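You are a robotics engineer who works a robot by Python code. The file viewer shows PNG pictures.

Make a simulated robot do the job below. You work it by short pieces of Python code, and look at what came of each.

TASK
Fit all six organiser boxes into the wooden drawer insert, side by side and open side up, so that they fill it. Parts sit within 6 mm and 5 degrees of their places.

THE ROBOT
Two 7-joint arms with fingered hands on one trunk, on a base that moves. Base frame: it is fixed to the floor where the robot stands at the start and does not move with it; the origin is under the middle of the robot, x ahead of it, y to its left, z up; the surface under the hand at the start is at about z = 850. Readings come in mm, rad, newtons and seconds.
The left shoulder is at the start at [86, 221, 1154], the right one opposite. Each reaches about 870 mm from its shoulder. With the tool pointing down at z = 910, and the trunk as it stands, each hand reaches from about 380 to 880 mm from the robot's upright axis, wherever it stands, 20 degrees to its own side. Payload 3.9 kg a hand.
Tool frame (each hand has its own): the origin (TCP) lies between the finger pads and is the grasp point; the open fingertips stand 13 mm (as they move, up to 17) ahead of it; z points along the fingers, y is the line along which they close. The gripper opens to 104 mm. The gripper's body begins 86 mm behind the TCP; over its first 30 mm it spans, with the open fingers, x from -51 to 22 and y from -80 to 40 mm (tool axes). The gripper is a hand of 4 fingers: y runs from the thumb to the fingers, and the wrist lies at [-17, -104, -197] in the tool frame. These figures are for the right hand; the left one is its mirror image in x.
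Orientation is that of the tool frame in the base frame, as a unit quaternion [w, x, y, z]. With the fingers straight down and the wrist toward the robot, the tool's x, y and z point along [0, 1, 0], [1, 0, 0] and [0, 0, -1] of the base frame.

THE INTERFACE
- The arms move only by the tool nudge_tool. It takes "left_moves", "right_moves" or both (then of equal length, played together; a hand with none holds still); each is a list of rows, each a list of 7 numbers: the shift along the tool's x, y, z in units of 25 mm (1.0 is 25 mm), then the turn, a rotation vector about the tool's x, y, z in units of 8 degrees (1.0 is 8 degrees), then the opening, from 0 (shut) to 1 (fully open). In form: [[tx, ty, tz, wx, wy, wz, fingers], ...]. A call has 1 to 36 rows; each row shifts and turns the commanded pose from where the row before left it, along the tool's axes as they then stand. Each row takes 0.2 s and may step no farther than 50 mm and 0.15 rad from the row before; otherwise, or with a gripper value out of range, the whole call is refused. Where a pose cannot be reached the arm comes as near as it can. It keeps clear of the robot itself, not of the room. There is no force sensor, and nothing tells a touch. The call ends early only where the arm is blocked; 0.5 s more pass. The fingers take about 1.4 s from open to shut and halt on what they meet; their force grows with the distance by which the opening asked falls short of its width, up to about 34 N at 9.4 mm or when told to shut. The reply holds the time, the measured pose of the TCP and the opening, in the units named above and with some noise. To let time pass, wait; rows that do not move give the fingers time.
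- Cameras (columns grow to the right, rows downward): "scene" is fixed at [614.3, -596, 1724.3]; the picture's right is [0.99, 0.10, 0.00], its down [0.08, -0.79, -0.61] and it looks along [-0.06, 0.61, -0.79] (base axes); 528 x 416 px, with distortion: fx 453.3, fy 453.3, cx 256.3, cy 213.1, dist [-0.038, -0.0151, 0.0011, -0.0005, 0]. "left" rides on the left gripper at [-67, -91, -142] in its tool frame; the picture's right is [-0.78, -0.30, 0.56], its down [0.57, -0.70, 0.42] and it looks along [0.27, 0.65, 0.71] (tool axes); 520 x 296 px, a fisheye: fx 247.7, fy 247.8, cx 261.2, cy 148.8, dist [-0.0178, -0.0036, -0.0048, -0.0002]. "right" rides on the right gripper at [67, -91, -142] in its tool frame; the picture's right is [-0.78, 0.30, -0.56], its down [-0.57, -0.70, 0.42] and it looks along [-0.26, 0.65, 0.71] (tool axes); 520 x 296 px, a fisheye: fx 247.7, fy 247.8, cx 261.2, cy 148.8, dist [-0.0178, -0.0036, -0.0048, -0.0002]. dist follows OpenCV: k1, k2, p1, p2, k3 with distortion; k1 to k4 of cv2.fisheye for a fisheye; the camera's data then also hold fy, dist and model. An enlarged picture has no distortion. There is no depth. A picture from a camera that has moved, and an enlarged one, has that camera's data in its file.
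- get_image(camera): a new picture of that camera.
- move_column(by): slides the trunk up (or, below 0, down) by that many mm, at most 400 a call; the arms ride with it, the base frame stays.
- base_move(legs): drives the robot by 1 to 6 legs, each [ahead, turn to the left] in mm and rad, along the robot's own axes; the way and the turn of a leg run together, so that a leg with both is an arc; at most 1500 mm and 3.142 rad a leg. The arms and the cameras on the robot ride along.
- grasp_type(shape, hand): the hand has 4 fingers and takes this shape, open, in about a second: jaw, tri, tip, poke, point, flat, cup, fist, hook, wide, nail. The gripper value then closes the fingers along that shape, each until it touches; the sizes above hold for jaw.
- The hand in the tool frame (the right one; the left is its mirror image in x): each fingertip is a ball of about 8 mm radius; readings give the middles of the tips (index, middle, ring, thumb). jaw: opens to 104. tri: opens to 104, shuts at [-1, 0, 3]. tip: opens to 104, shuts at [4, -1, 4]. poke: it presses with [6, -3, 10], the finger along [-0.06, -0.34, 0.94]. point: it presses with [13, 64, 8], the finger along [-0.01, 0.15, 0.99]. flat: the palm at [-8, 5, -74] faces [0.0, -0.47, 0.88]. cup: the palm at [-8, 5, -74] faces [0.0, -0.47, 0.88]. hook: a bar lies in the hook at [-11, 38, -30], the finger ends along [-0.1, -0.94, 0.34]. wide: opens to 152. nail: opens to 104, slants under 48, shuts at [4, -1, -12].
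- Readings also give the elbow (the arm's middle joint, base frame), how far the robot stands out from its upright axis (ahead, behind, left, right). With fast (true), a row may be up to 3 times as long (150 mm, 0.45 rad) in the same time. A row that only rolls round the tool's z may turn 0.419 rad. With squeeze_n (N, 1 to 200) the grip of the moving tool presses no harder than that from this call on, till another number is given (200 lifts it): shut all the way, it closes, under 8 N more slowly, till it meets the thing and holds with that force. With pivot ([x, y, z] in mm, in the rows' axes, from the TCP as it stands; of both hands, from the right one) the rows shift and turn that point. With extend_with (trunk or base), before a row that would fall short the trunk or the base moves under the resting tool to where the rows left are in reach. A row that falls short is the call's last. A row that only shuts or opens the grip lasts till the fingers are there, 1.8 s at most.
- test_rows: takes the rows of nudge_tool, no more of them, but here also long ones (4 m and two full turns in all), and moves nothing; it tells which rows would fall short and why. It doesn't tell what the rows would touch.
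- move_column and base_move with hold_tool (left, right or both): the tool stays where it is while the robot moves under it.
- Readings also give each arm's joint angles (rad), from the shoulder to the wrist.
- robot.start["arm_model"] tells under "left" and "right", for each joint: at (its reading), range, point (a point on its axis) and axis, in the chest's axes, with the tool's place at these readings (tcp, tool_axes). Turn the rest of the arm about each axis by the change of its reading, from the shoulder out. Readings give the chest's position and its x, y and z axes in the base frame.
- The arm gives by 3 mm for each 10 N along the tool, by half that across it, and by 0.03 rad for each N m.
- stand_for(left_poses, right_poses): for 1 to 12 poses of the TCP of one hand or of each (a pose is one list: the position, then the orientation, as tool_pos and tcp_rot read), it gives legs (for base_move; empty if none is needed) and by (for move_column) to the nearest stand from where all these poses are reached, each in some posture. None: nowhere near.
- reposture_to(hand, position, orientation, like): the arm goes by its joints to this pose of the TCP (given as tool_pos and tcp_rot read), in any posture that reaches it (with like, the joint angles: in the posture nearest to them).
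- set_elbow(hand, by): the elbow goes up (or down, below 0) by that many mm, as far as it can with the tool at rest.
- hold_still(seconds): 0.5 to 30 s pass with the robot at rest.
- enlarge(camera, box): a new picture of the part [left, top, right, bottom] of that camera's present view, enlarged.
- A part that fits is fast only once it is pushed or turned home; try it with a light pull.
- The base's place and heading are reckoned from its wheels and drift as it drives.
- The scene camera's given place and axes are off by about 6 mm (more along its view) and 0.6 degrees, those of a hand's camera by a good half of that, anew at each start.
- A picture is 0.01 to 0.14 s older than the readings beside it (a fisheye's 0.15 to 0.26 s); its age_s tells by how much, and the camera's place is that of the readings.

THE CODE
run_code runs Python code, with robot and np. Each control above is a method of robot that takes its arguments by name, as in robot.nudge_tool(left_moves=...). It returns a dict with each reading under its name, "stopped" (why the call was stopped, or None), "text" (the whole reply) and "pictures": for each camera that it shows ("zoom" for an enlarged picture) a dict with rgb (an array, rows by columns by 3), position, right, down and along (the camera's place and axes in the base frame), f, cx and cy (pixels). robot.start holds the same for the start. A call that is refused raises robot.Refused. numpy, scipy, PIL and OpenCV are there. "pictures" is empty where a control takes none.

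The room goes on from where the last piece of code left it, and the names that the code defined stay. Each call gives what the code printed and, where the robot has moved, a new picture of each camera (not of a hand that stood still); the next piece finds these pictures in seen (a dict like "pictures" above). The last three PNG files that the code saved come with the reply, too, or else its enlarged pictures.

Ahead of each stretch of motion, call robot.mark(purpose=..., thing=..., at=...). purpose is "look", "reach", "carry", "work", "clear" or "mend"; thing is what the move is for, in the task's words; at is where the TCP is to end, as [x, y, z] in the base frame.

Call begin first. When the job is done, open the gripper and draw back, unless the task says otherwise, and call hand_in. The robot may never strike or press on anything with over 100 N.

Request:
begin()

```text
The code runs in /workdir/runs/start0.
clock: 0.0
left_tool_pos: [571.8, 200.8, 1120.8]
left_tcp_rot: [-0.001, 0.707, 0.707, 0.0]
left_grip_width: 103.8
left_shape: jaw
left_fingertips: [[-12.4, 58.8, 1.8], [11.0, 60.0, 4.6], [35.2, 60.1, 0.0], [-0.6, -59.2, 0.6]]
left_joint angles: [0.871, 0.707, -0.211, 2.058, 0.756, -2.011, 0.728]
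left_elbow: [308.2, 367.5, 1044.5]
right_tool_pos: [541.2, -236.5, 1182.0]
right_tcp_rot: [0.0, 0.707, 0.707, 0.0]
right_grip_width: 103.8
right_shape: jaw
right_fingertips: [[12.7, 58.8, 2.8], [-10.9, 59.7, 4.0], [-35.5, 58.8, 0.6], [-1.3, -59.9, 0.8]]
right_joint angles: [1.243, 1.435, -0.559, 1.745, -1.7, 1.595, -2.552]
right_elbow: [231.3, -468.9, 1216.4]
trunk travel left (down, up): [-600.0, 340.0]
robot x, y, heading: [1.3, 1.3, -0.002]
stands out: [649.0, 235.0, 445.0, 540.0]
chest position: [0.4, -0.1, 1148.2]
chest axes: [[1.0, 0.0, -0.0002], [0.0, 1.0, 0.0], [0.0002, 0.0, 1.0]]
at 0 s; pictures: scene, right, left
```

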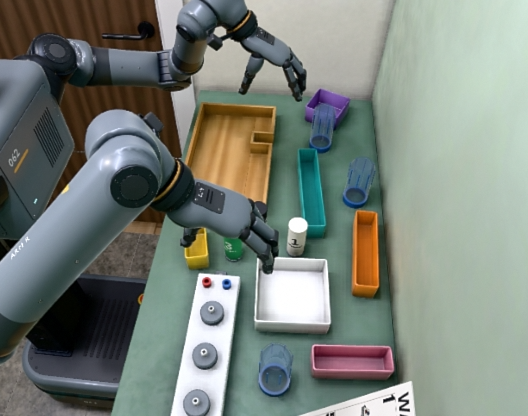

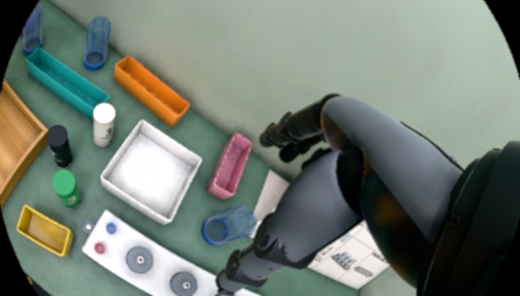

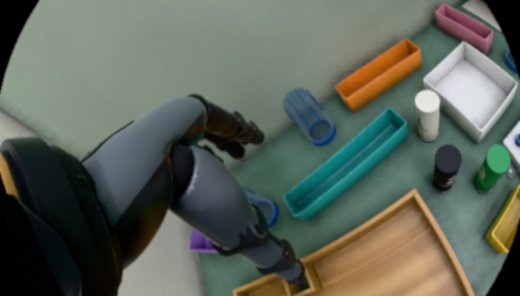

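```python
import numpy as np, cv2, json
from PIL import Image
print(robot.start.keys())
for k,v in robot.start['pictures'].items():
    print(k,{a:(b if a!='rgb' else b.shape) for a,b in v.items()})
print(robot.start['arm_model'])
z1=robot.enlarge(camera='scene',box=[170,80,300,220])
print(z1['text']); 
z=z1['pictures']['zoom']; print({a:(b if a!='rgb' else b.shape) for a,b in z.items()})
z2=robot.enlarge(camera='scene',box=[270,75,400,245])
z3=robot.enlarge(camera='scene',box=[240,200,410,400])
```

```text
dict_keys(['stopped', 'text', 'clock', 'left_tool_pos', 'left_tcp_rot', 'left_grip_width', 'left_shape', 'left_fingertips', 'left_joint angles', 'left_elbow', 'right_tool_pos', 'right_tcp_rot', 'right_grip_width', 'right_shape', 'right_fingertips', 'right_joint angles', 'right_elbow', 'trunk travel left (down, up)', 'robot x, y, heading', 'stands out', 'chest position', 'chest axes', 'pictures', 'arm_model'])
scene {'position': array([ 614.3, -596. , 1724.3]), 'right': array([0.9949, 0.1013, 0.    ]), 'down': array([ 0.0802, -0.7878, -0.6107]), 'along': array([-0.0618,  0.6075, -0.7919]), 'f': 453.3, 'cx': 256.3, 'cy': 213.1, 'fy': 453.3, 'dist': array([-0.038 , -0.0151,  0.0011, -0.0005,  0.    ]), 'model': 'radial', 'age_s': 0.105, 'rgb': (416, 528, 3)}
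right {'position': array([ 450.8, -166.8, 1325.2]), 'right': array([ 0.2963, -0.7762,  0.5566]), 'down': array([-0.7017, -0.5722, -0.4244]), 'along': array([ 0.648 , -0.2648, -0.7142]), 'f': 247.7, 'cx': 261.2, 'cy': 148.8, 'fy': 247.8, 'dist': array([-0.0178, -0.0036, -0.0048, -0.0002]), 'model': 'fisheye', 'age_s': 0.24, 'rgb': (296, 520, 3)}
left {'position': array([ 482.7,  133.7, 1265.1]), 'right': array([-0.2964, -0.7762, -0.5564]), 'down': array([-0.7015,  0.5724, -0.4247]), 'along': array([ 0.6481,  0.2645, -0.7141]), 'f': 247.7, 'cx': 261.2, 'cy': 148.8, 'fy': 247.8, 'dist': array([-0.0178, -0.0036, -0.0048, -0.0002]), 'model': 'fisheye', 'age_s': 0.228, 'rgb': (296, 520, 3)}
{'left': {'at': [0.8704, 0.70599, -0.21136, 2.05792, 0.75538, -2.00975, 0.72833], 'range': [[-1.15192, 2.96706], [-0.40143, 2.56563], [-2.56563, 2.56563], [0.03491, 2.51327], [-2.86234, 2.86234], [-2.00713, 2.00713], [-3.00197, 3.00197]], 'point': [[69.8, 153.6, 0.1], [85.5, 220.9, 7.1], [146.4, 268.8, -31.9], [309.3, 369.0, -104.7], [368.4, 312.4, -26.7], [466.9, 218.8, 170.9], [500.0, 218.8, 126.9]], 'axis': [[0.0001, -0.9554, -0.2955], [0.6444, -0.2259, 0.7306], [-0.7025, -0.5523, 0.4488], [0.1602, -0.7372, -0.6563], [-0.2839, 0.6024, -0.746], [-0.5315, -0.7464, -0.4005], [-0.6017, -0.0001, 0.7987]], 'slides': [False, False, False, False, False, False, False], 'tcp': [571.4, 202.0, -25.7], 'tool_axes': [[-0.0003, 1.0, -0.0001], [1.0, 0.0003, -0.0001], [-0.0001, -0.0001, -1.0]]}, 'right': {'at': [1.24215, 1.43379, -0.55903, 1.74498, -1.69943, 1.59593, -2.5515], 'range': [[-1.15192, 2.96706], [-0.40143, 2.56563], [-2.56563, 2.56563], [0.03491, 2.51327], [-2.86234, 2.86234], [-2.00713, 2.00713], [-3.00197, 3.00197]], 'point': [[69.8, -153.5, 0.1], [89.2, -218.9, 13.4], [124.0, -297.5, 25.3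], [226.7, -468.8, 69.6], [312.9, -432.6, 133.2], [435.7, -252.4, 233.1], [468.7, -252.4, 189.2]], 'axis': [[-0.0001, -0.9553, 0.2956], [-0.3225, -0.2797, -0.9043], [0.4005, -0.9059, 0.1374], [-0.5561, -0.1211, 0.8223], [0.6479, 0.5566, 0.5201], [-0.445, 0.8307, -0.3345], [0.6017, 0.0007, -0.7987]], 'slides': [False, False, False, False, False, False, False], 'tcp': [540.1, -235.5, 36.6], 'tool_axes': [[-0.0007, 1.0, 0.0004], [1.0, 0.0007, -0.0001], [-0.0001, 0.0004, -1.0]]}}
2.97 times; it has an f, cx and cy of its own
{'position': array([ 614.3, -596. , 1724.3]), 'right': array([0.9949, 0.1013, 0.    ]), 'down': array([ 0.0802, -0.7878, -0.6107]), 'along': array([-0.0618,  0.6075, -0.7919]), 'f': 1347.6, 'cx': 327.6, 'cy': 397.9, 'age_s': 0.105, 'rgb': (419, 528, 3)}
at 0 s; pictures: 002_zoom.png, 003_zoom.png, 004_zoom.png
```

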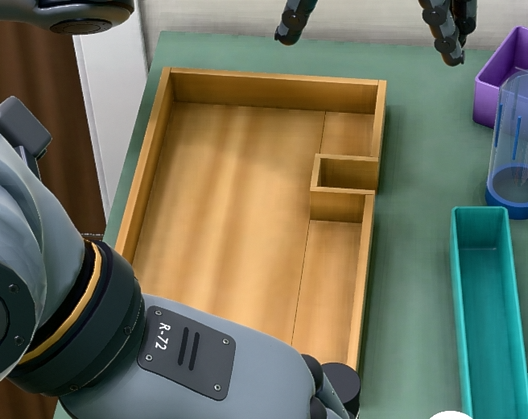

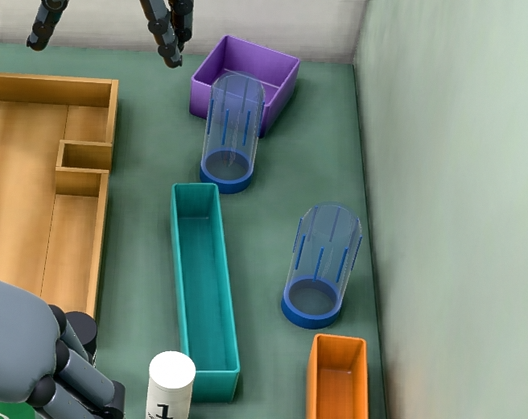

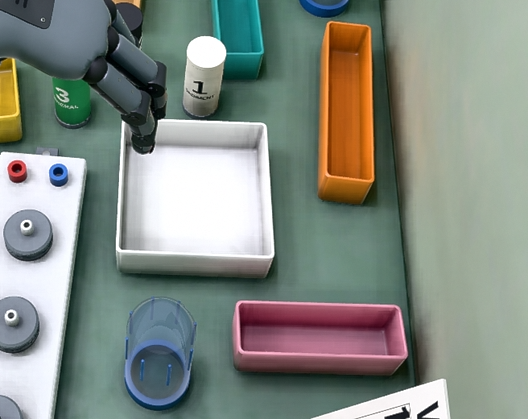

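```python
import os
def save(name,rgb,scale=1):
    im=Image.fromarray(rgb)
    if scale!=1: im=im.resize((int(im.width*scale),int(im.height*scale)),Image.LANCZOS)
    im.save(name)
def zoom(cam,box):
    return robot.enlarge(camera=cam,box=box)['pictures']['zoom']
Z={}
Z['l1']=zoom('left',[260,120,520,296])
Z['r1']=zoom('right',[0,90,260,296])
Z['l2']=zoom('left',[160,150,400,296])
for k in Z: print(k,{a:(b if a!='rgb' else b.shape) for a,b in Z[k].items()})
```

```text
l1 {'position': array([ 482.7,  133.7, 1265.1]), 'right': array([-0.2964, -0.7762, -0.5564]), 'down': array([-0.7015,  0.5724, -0.4247]), 'along': array([ 0.6481,  0.2645, -0.7141]), 'f': 220.7, 'cx': 46.4, 'cy': 46.4, 'age_s': 0.228, 'rgb': (520, 520, 3)}
r1 {'position': array([ 450.8, -166.8, 1325.2]), 'right': array([ 0.2963, -0.7762,  0.5566]), 'down': array([-0.7017, -0.5722, -0.4244]), 'along': array([ 0.648 , -0.2648, -0.7142]), 'f': 121.3, 'cx': 259.8, 'cy': 259.8, 'age_s': 0.24, 'rgb': (520, 520, 3)}
l2 {'position': array([ 482.7,  133.7, 1265.1]), 'right': array([-0.2964, -0.7762, -0.5564]), 'down': array([-0.7015,  0.5724, -0.4247]), 'along': array([ 0.6481,  0.2645, -0.7141]), 'f': 414.1, 'cx': 209.5, 'cy': 94.2, 'age_s': 0.228, 'rgb': (520, 520, 3)}
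at 0 s; pictures: 005_zoom.png, 006_zoom.png, 007_zoom.png
```

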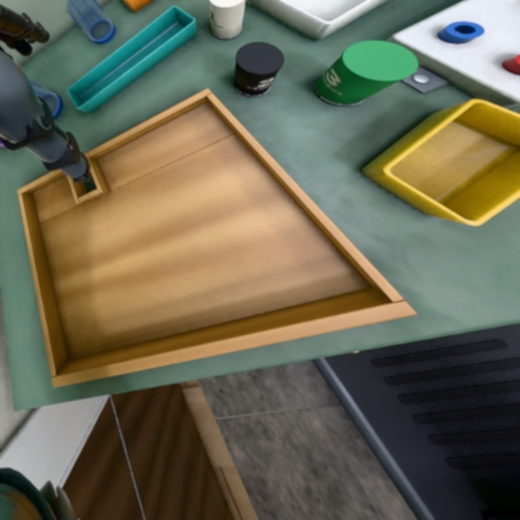

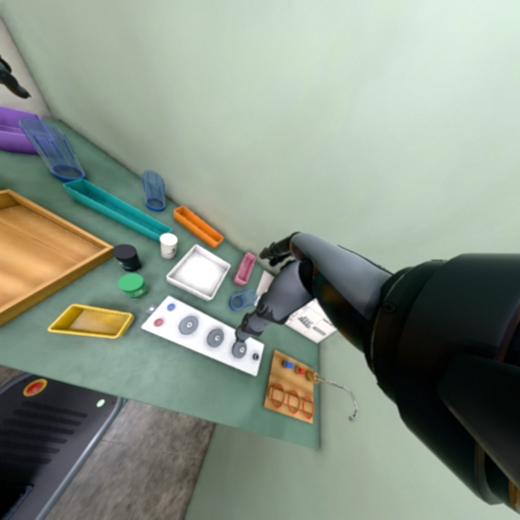

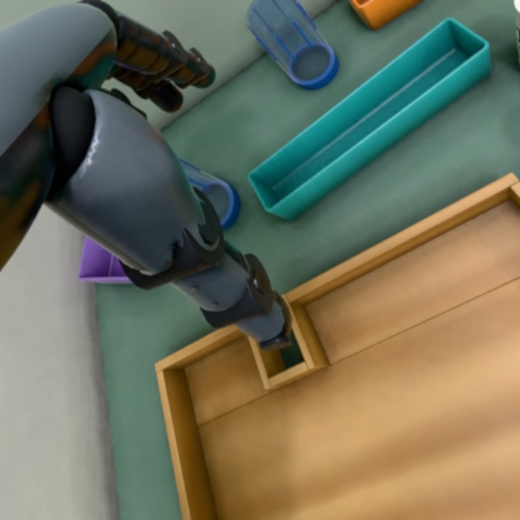

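```python
def cam_R(c):
    return np.array([c['right'],c['down'],c['along']],float)
def proj(c,P):
    P=np.atleast_2d(np.array(P,float))
    q=(P-c['position'])@cam_R(c).T
    fy=c.get('fy',c['f']); m=c.get('model',None)
    if m=='fisheye':
        r=np.hypot(q[:,0],q[:,1]); th=np.arctan2(r,q[:,2]); k=c['dist']
        td=th*(1+k[0]*th**2+k[1]*th**4+k[2]*th**6+k[3]*th**8)
        s=td/np.maximum(r,1e-9)
        x,y=q[:,0]*s,q[:,1]*s
    else:
        x,y=q[:,0]/q[:,2],q[:,1]/q[:,2]
        if m=='radial':
            k1,k2,p1,p2,k3=c['dist']; r2=x*x+y*y; d=1+k1*r2+k2*r2*r2+k3*r2**3
            x,y=x*d+2*p1*x*y+p2*(r2+2*x*x), y*d+p1*(r2+2*y*y)+2*p2*x*y
    return np.stack([c['f']*x+c['cx'],fy*y+c['cy']],1)
def ray(c,uv):
    uv=np.atleast_2d(np.array(uv,float)); fy=c.get('fy',c['f']); m=c.get('model',None)
    x=(uv[:,0]-c['cx'])/c['f']; y=(uv[:,1]-c['cy'])/fy
    if m=='fisheye':
        td=np.hypot(x,y); th=td.copy(); k=c['dist']
        for i in range(20):
            th=td/(1+k[0]*th**2+k[1]*th**4+k[2]*th**6+k[3]*th**8)
        d=np.stack([x/td*np.sin(th),y/td*np.sin(th),np.cos(th)],1)
    else:
        if m=='radial':
            K=np.eye(3); p=cv2.undistortPoints(np.stack([x,y],1).reshape(-1,1,2),K,np.array(c['dist'])).reshape(-1,2); x,y=p[:,0],p[:,1]
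        d=np.stack([x,y,np.ones_like(x)],1)
    d=d@cam_R(c); return d/np.linalg.norm(d,axis=1,keepdims=True)
def onz(c,uv,z):
    d=ray(c,uv); t=(z-c['position'][2])/d[:,2]
    return c['position']+d*t[:,None]
def tri(*obs):
    A=np.zeros((3,3)); b=np.zeros(3)
    for c,uv in obs:
        d=ray(c,uv)[0]; M=np.eye(3)-np.outer(d,d); A+=M; b+=M@c['position']
    p=np.linalg.solve(A,b)
    res=[np.linalg.norm(np.cross(p-c['position'],ray(c,uv)[0])) for c,uv in obs]
    return p,res
def ortho(c,z,x0,x1,y0,y1,s=1.0,grid=50):
    # picture: right = -y, up = +x (robot's view)
    W=int((y1-y0)*s); H=int((x1-x0)*s)
    ys=y1-(np.arange(W)+.5)/s; xs=x1-(np.arange(H)+.5)/s
    Y,X=np.meshgrid(ys,xs)
    P=np.stack([X.ravel(),Y.ravel(),np.full(X.size,z)],1)
    uv=proj(c,P).astype(np.float32)
    q=(P-c['position'])@np.array(c['along'])
    uv[q<1]=-100
    im=cv2.remap(c['rgb'],uv[:,0].reshape(H,W),uv[:,1].reshape(H,W),cv2.INTER_CUBIC)
    if grid:
        im=im.copy(); ov=im.copy()
        for x in range(int(np.ceil(x0/grid))*grid,int(x1)+1,grid):
            r=int((x1-x)*s); cv2.line(ov,(0,r),(W,r),(255,255,255),1)
        for y in range(int(np.ceil(y0/grid))*grid,int(y1)+1,grid):
            r=int((y1-y)*s); cv2.line(ov,(r,0),(r,H),(255,255,255),1)
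        im=cv2.addWeighted(im,.7,ov,.3,0)
        for x in range(int(np.ceil(x0/grid))*grid,int(x1)+1,grid):
            cv2.putText(im,str(x),(2,int((x1-x)*s)-2),cv2.FONT_HERSHEY_SIMPLEX,.4,(255,255,0),1)
        for y in range(int(np.ceil(y0/grid))*grid,int(y1)+1,grid):
            cv2.putText(im,str(y),(int((y1-y)*s)+2,12),cv2.FONT_HERSHEY_SIMPLEX,.4,(255,255,0),1)
    return im
S0=robot.start['pictures']
Z['s_ins_top']=zoom('scene',[190,92,290,172])
Z['s_pur']=zoom('scene',[285,80,373,160])
Z['s_yel']=zoom('scene',[170,210,258,290])
for k in ['s_ins_top','s_pur','s_yel']:
    save(k+'.png',Z[k]['rgb'],2); print(k,Z[k]['f'],Z[k]['rgb'].shape)
```

```text
s_ins_top 2355.4 (419, 528, 3)
s_pur 2342.8 (419, 528, 3)
s_yel 2368.1 (419, 528, 3)
at 0 s; pictures: s_ins_top.png, s_pur.png, s_yel.png
```

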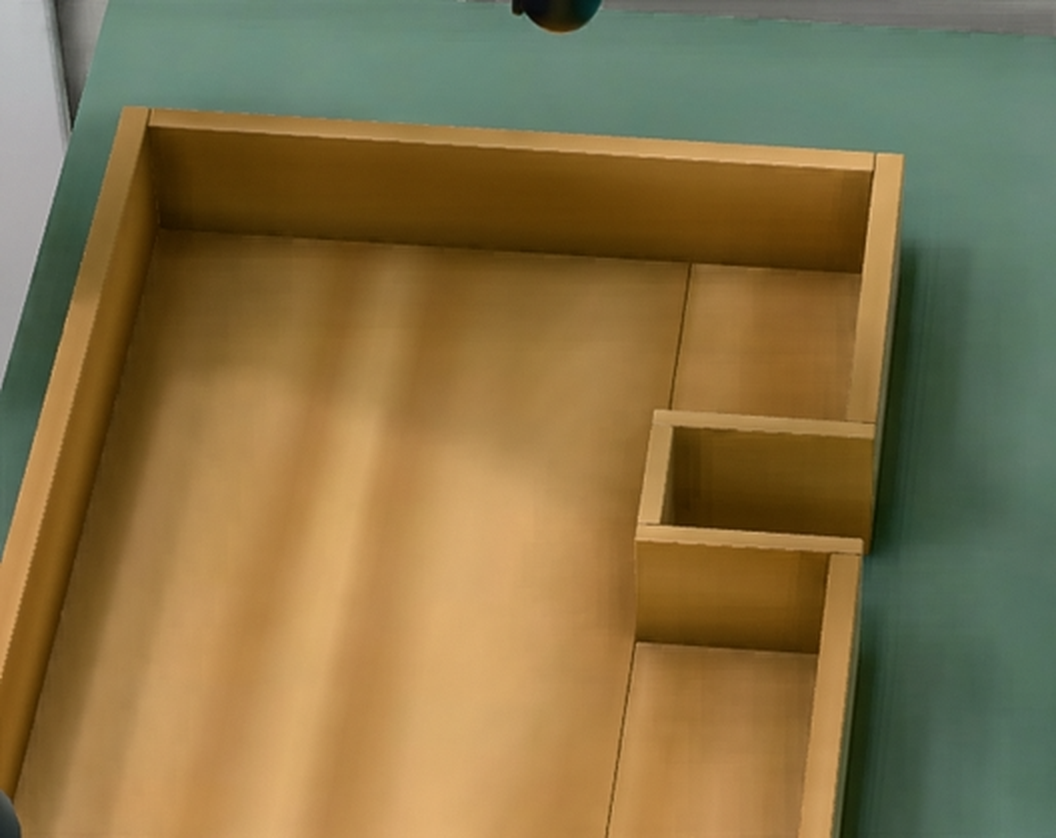

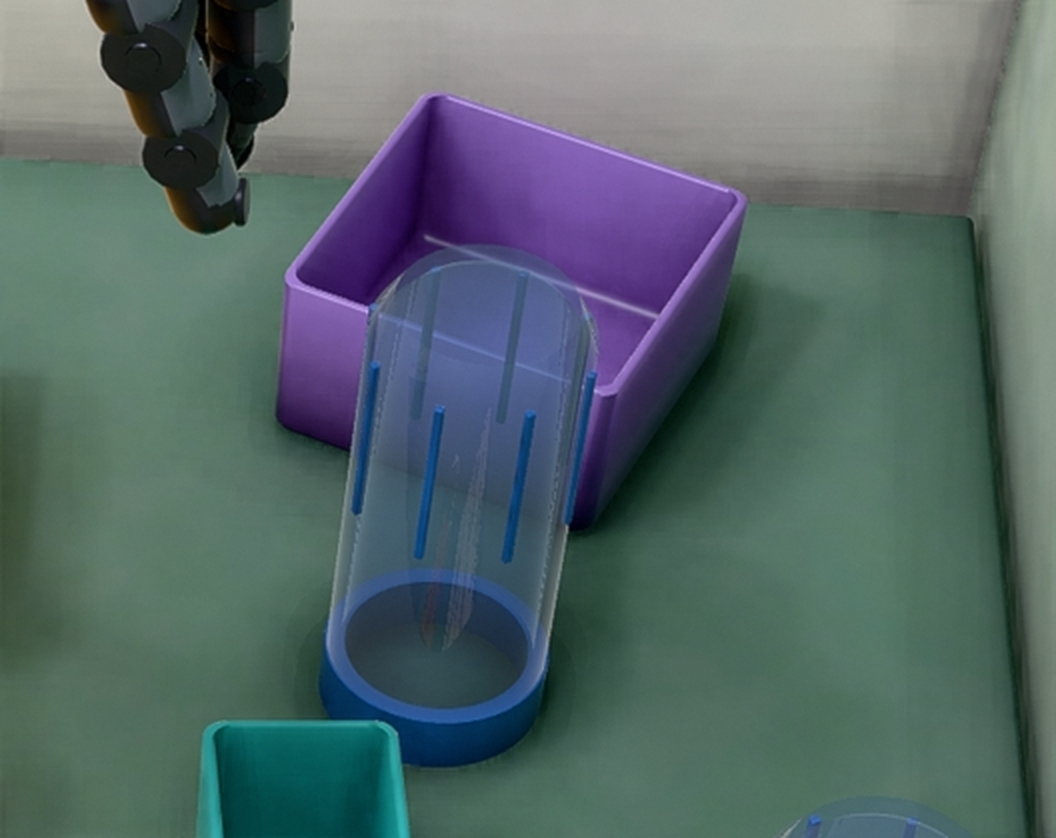

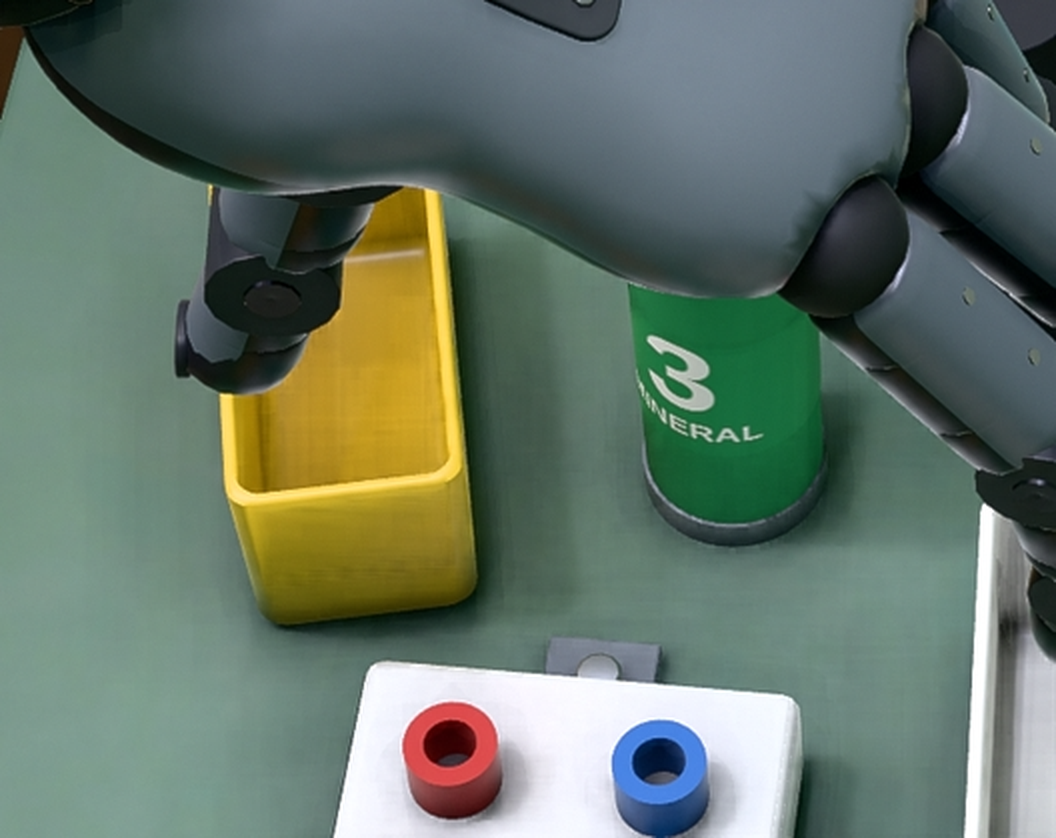

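```python
for k in ['scene','left','right']:
    save('o_'+k+'.png',ortho(S0[k],900,300,950,-550,500,1.0))
```

```text
at 0 s; pictures: o_scene.png, o_left.png, o_right.png
```

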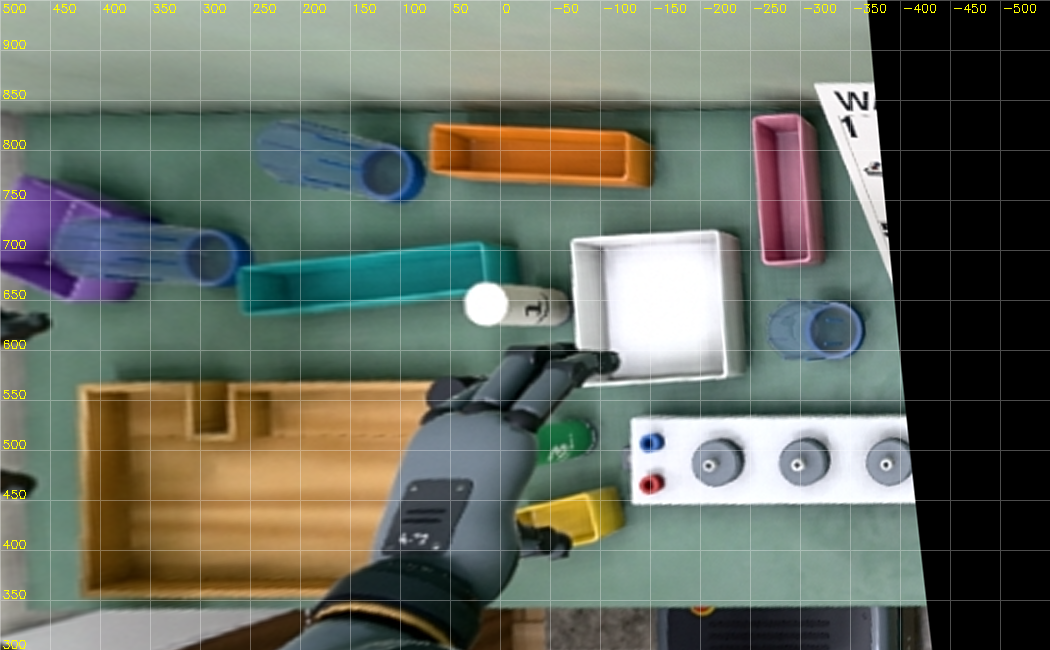

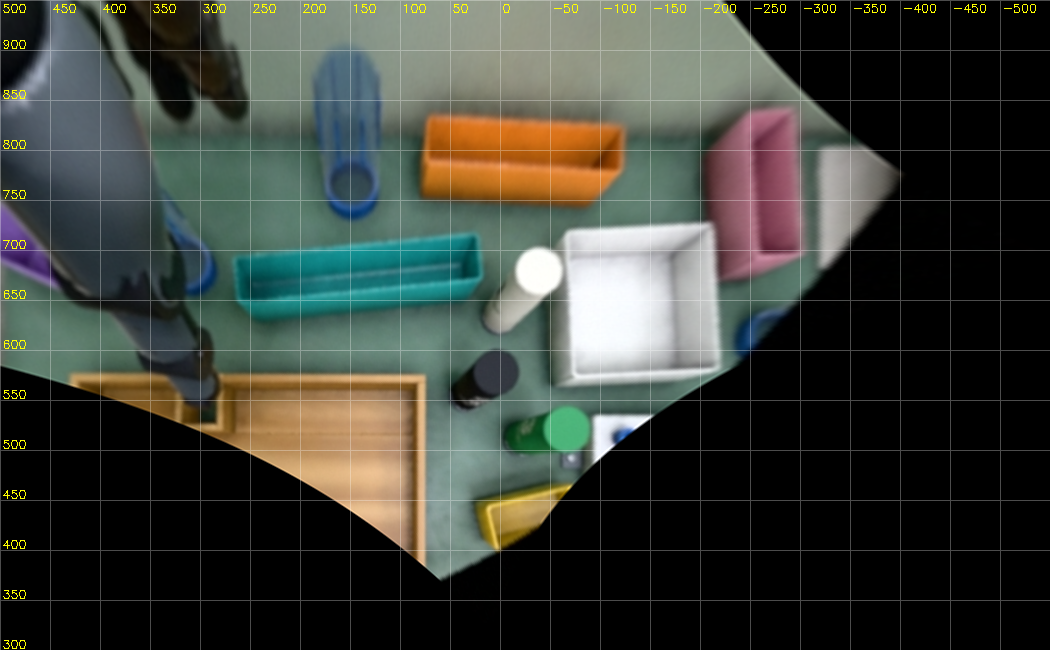

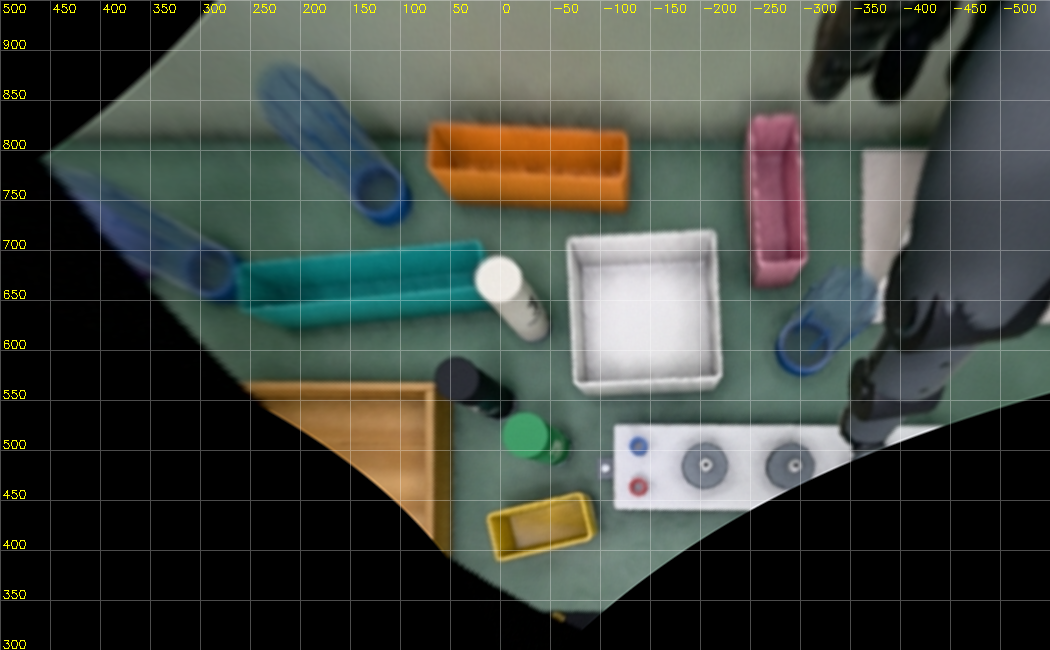

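```python
Z['s_teal']=zoom('scene',[255,140,375,245])
Z['s_white']=zoom('scene',[240,250,345,340])
Z['s_pink']=zoom('scene',[303,325,403,400])
Z['s_or']=zoom('scene',[310,202,425,304])
for k in ['s_teal','s_white','s_pink']:
    save(k+'.png',Z[k]['rgb'],2); print(k,Z[k]['f'],Z[k]['rgb'].shape)
```

```text
s_teal 1799.4 (419, 528, 3)
s_white 2096.7 (419, 528, 3)
s_pink 2354.9 (419, 528, 3)
at 0 s; pictures: s_teal.png, s_white.png, s_pink.png
```

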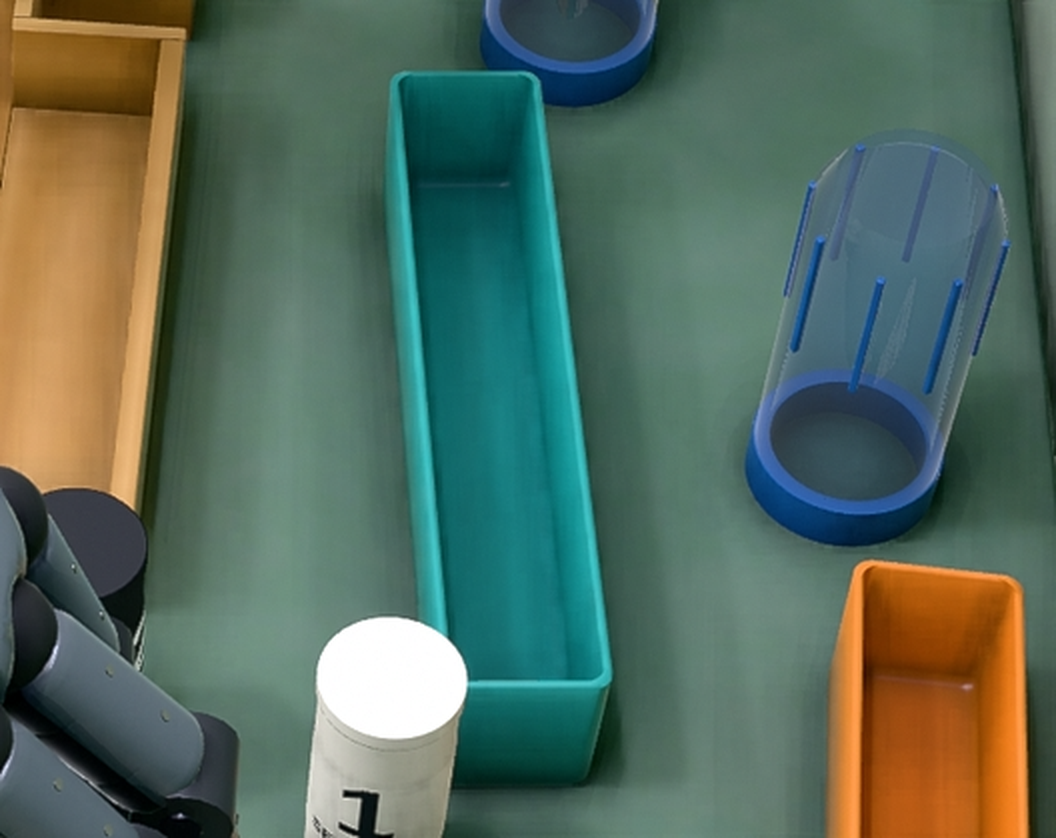

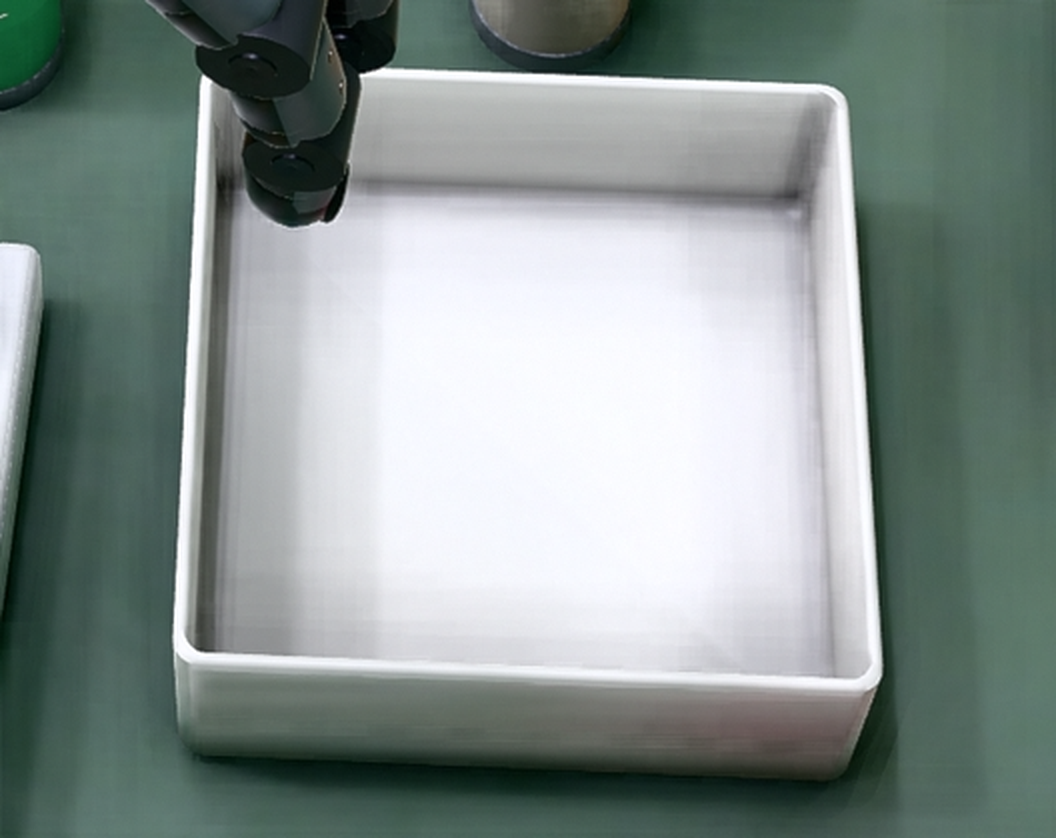

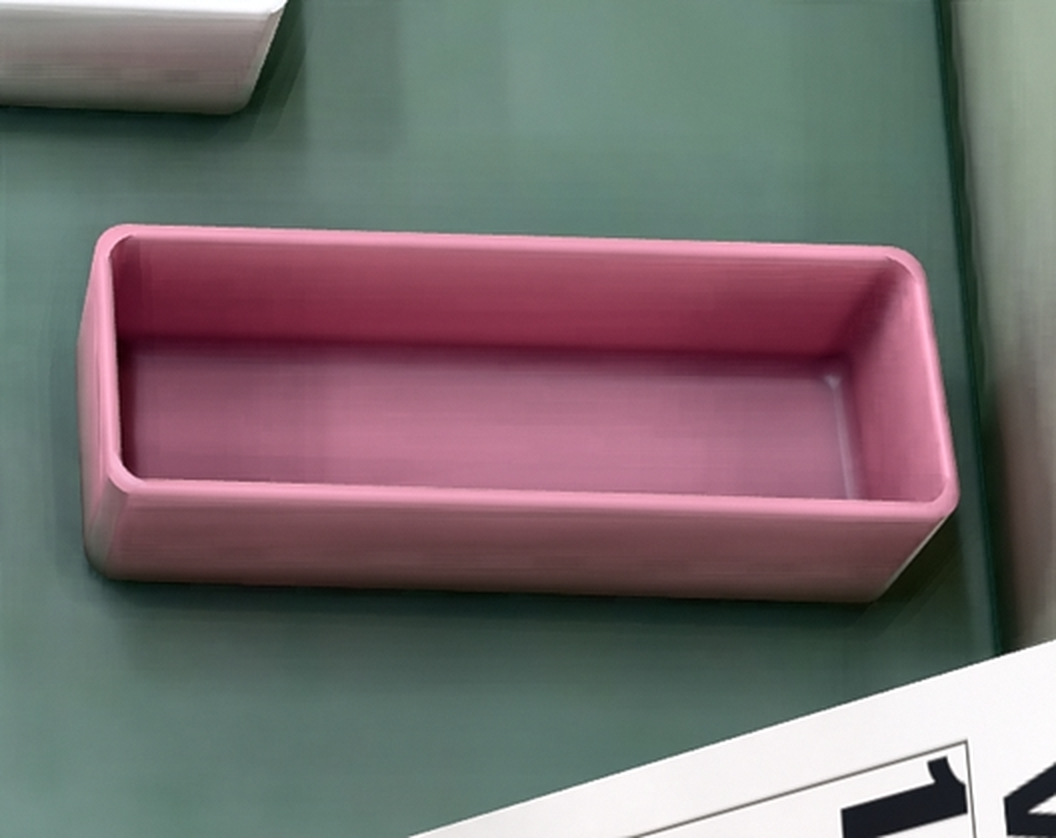

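```python
Z['r_white']=zoom('right',[90,110,215,235])
Z['r_or']=zoom('right',[105,45,200,135])
Z['r_pink']=zoom('right',[185,120,275,210])
Z['r_yel']=zoom('right',[5,190,90,270])
Z['r_teal']=zoom('right',[15,35,120,130])
Z['l_teal']=zoom('left',[275,95,420,230])
Z['l_or']=zoom('left',[325,25,430,120])
Z['l_white']=zoom('left',[410,30,520,150])
for k in ['r_white','r_or','r_pink']:
    save(k+'.png',Z[k]['rgb'],2)
for k in Z: print(k,Z[k]['f'],Z[k]['cx'],Z[k]['cy'],Z[k]['rgb'].shape)
```

```text
l1 220.7 46.4 46.4 (520, 520, 3)
r1 121.3 259.8 259.8 (520, 520, 3)
l2 414.1 209.5 94.2 (520, 520, 3)
s_ins_top 2355.4 348.8 632.2 (419, 528, 3)
s_pur 2342.8 -114.0 693.1 (419, 528, 3)
s_yel 2368.1 485.2 16.2 (419, 528, 3)
s_teal 1799.4 29.8 291.5 (419, 528, 3)
s_white 2096.7 95.6 -170.8 (419, 528, 3)
s_pink 2354.9 -243.4 -572.7 (419, 528, 3)
s_or 1847.8 -192.1 45.7 (419, 528, 3)
r_white 740.9 660.3 164.8 (520, 520, 3)
r_or 946.0 759.1 539.1 (520, 520, 3)
r_pink 1358.2 442.6 164.2 (520, 520, 3)
r_yel 268.1 574.7 -55.1 (520, 520, 3)
r_teal 252.6 541.6 541.6 (520, 520, 3)
l_teal 704.5 -39.5 208.9 (520, 520, 3)
l_or 775.0 -205.8 572.3 (520, 520, 3)
l_white 241.5 1.9 517.7 (520, 520, 3)
at 0 s; pictures: r_white.png, r_or.png, r_pink.png
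```

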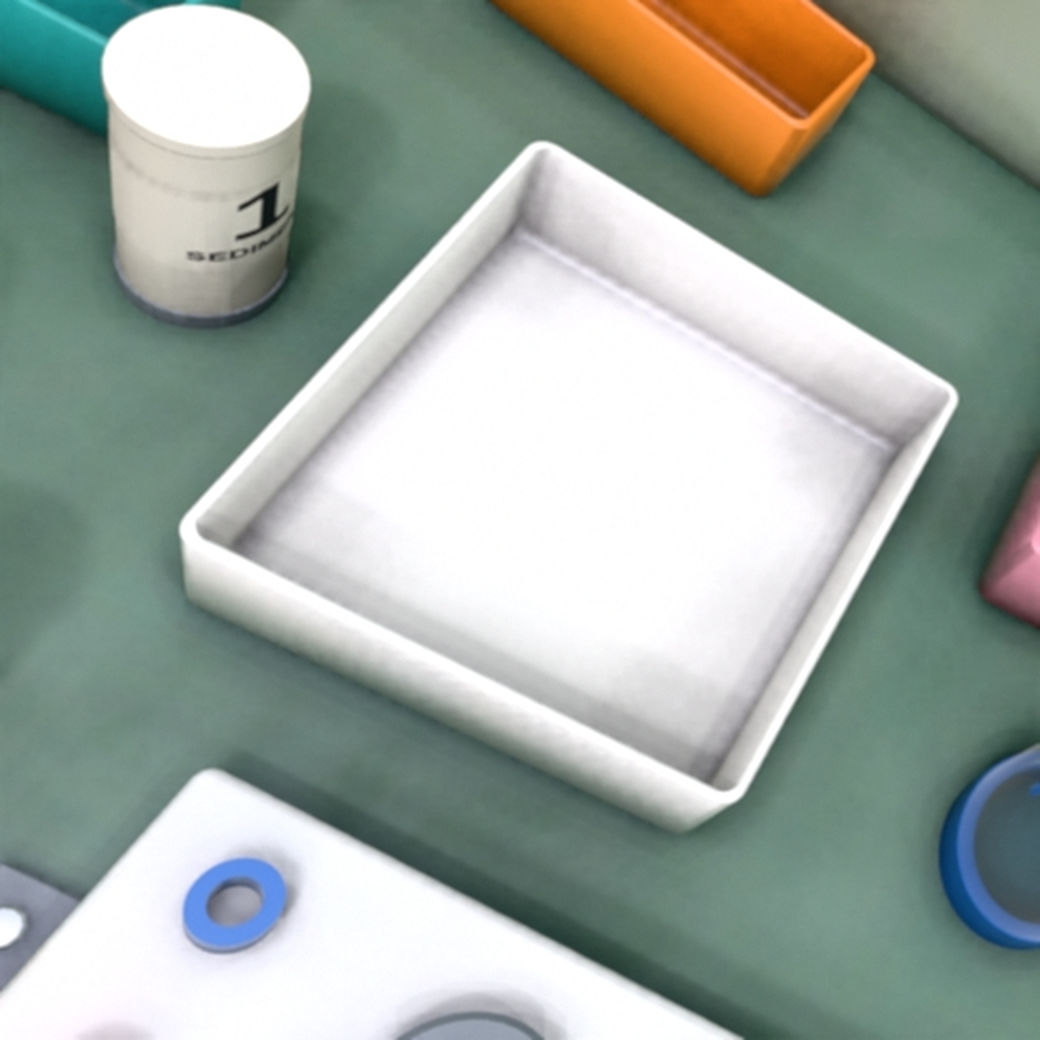

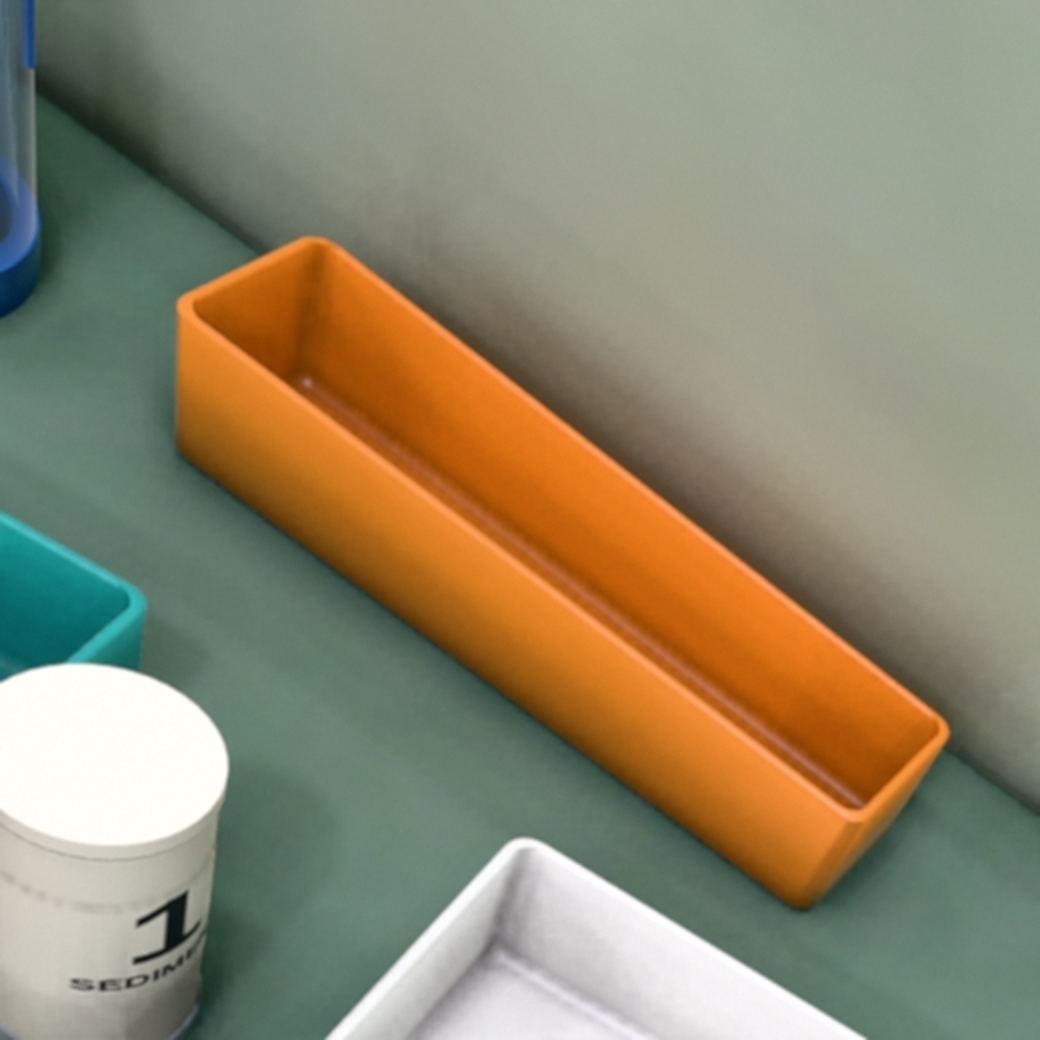

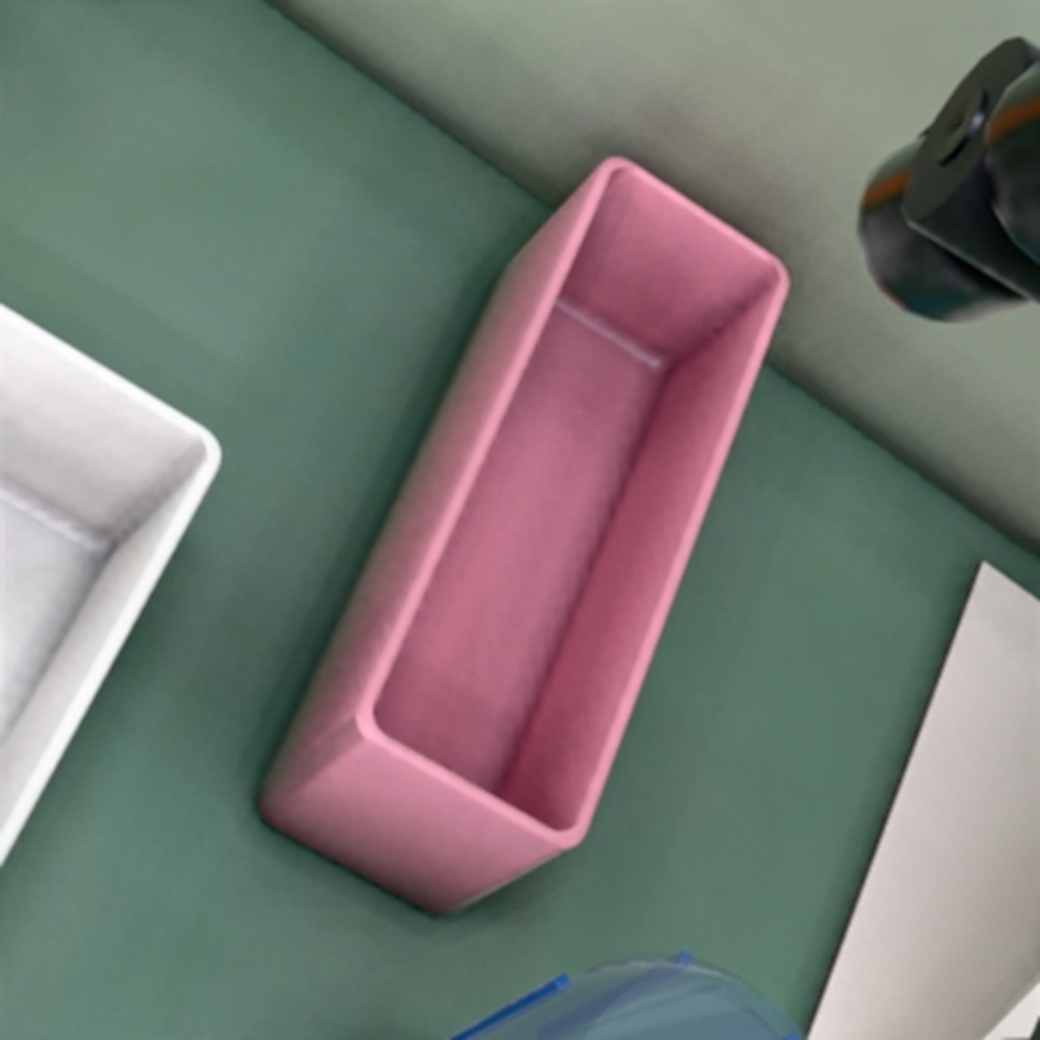

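```python
h=lambda k,u,v:(Z[k],((u-.5)/2,(v-.5)/2))
np.set_printoptions(precision=1,suppress=True,linewidth=150)
print('white',tri(h('s_white',843,91),h('r_white',543,142)))
print('white',tri(h('s_white',878,684),h('r_white',957,398)))
print('white',tri(h('s_white',178,660),h('r_white',740,797)))
print('pink',tri(h('s_pink',102,230),h('r_pink',360,722)))
print('pink',tri(h('s_pink',915,254),h('r_pink',613,157)))
print('pink',tri(h('s_pink',955,508),h('r_pink',788,275)))
print('pink',tri(h('s_pink',115,485),h('r_pink',578,844)))
print('or',tri(h('s_teal',858,564),h('r_or',178,303)))
print('or',tri(h('s_teal',1019,579),h('r_or',316,236)))
print('teal',tri(h('s_teal',609,683),h('r_or',146,602)))
print('pink bot',tri(h('s_pink',875,600),h('r_pink',690,400)))
print('pink bot',tri(h('s_pink',98,574),h('r_pink',445,912)))
for k in ['l_teal','l_white','r_yel']:
    save(k+'.png',Z[k]['rgb'],2)
```

```text
white (array([712.5, -70.1, 895.7]), [np.float64(0.5212866509532225), np.float64(0.5212866509531466)])
white (array([ 720.2, -216.1,  894.4]), [np.float64(0.664011568879611), np.float64(0.6640115688795593)])
white (array([ 574.9, -224.3,  894.6]), [np.float64(1.4876731747635434), np.float64(1.4876731747639393)])
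pink (array([ 687.9, -262.8,  896.4]), [np.float64(0.36672061555636637), np.float64(0.3667206155563708)])
pink (array([ 833.2, -253.3,  896.9]), [np.float64(0.5568853207786539), np.float64(0.5568853207786015)])
pink (array([ 836.1, -299.3,  897.1]), [np.float64(1.112160043644329), np.float64(1.1121600436442718)])
pink (array([ 691. , -309.2,  897.2]), [np.float64(0.03770986650926744), np.float64(0.03770986650926412)])
or (array([780.4,  68.7, 899.5]), [np.float64(1.1512929772571048), np.float64(1.1512929772571063)])
or (array([826.8,  68.6, 897.1]), [np.float64(0.09814889206170734), np.float64(0.09814889206176046)])
teal (array([709. ,  20.3, 896.2]), [np.float64(0.6913205133811546), np.float64(0.6913205133811318)])
pink bot (array([ 830.2, -303.3,  852.4]), [np.float64(3.630218838996288), np.float64(3.6302188389962136)])
pink bot (array([ 692.9, -307.5,  843.2]), [np.float64(0.35118013358399186), np.float64(0.35118013358417705)])
at 0 s; pictures: l_teal.png, l_white.png, r_yel.png
```

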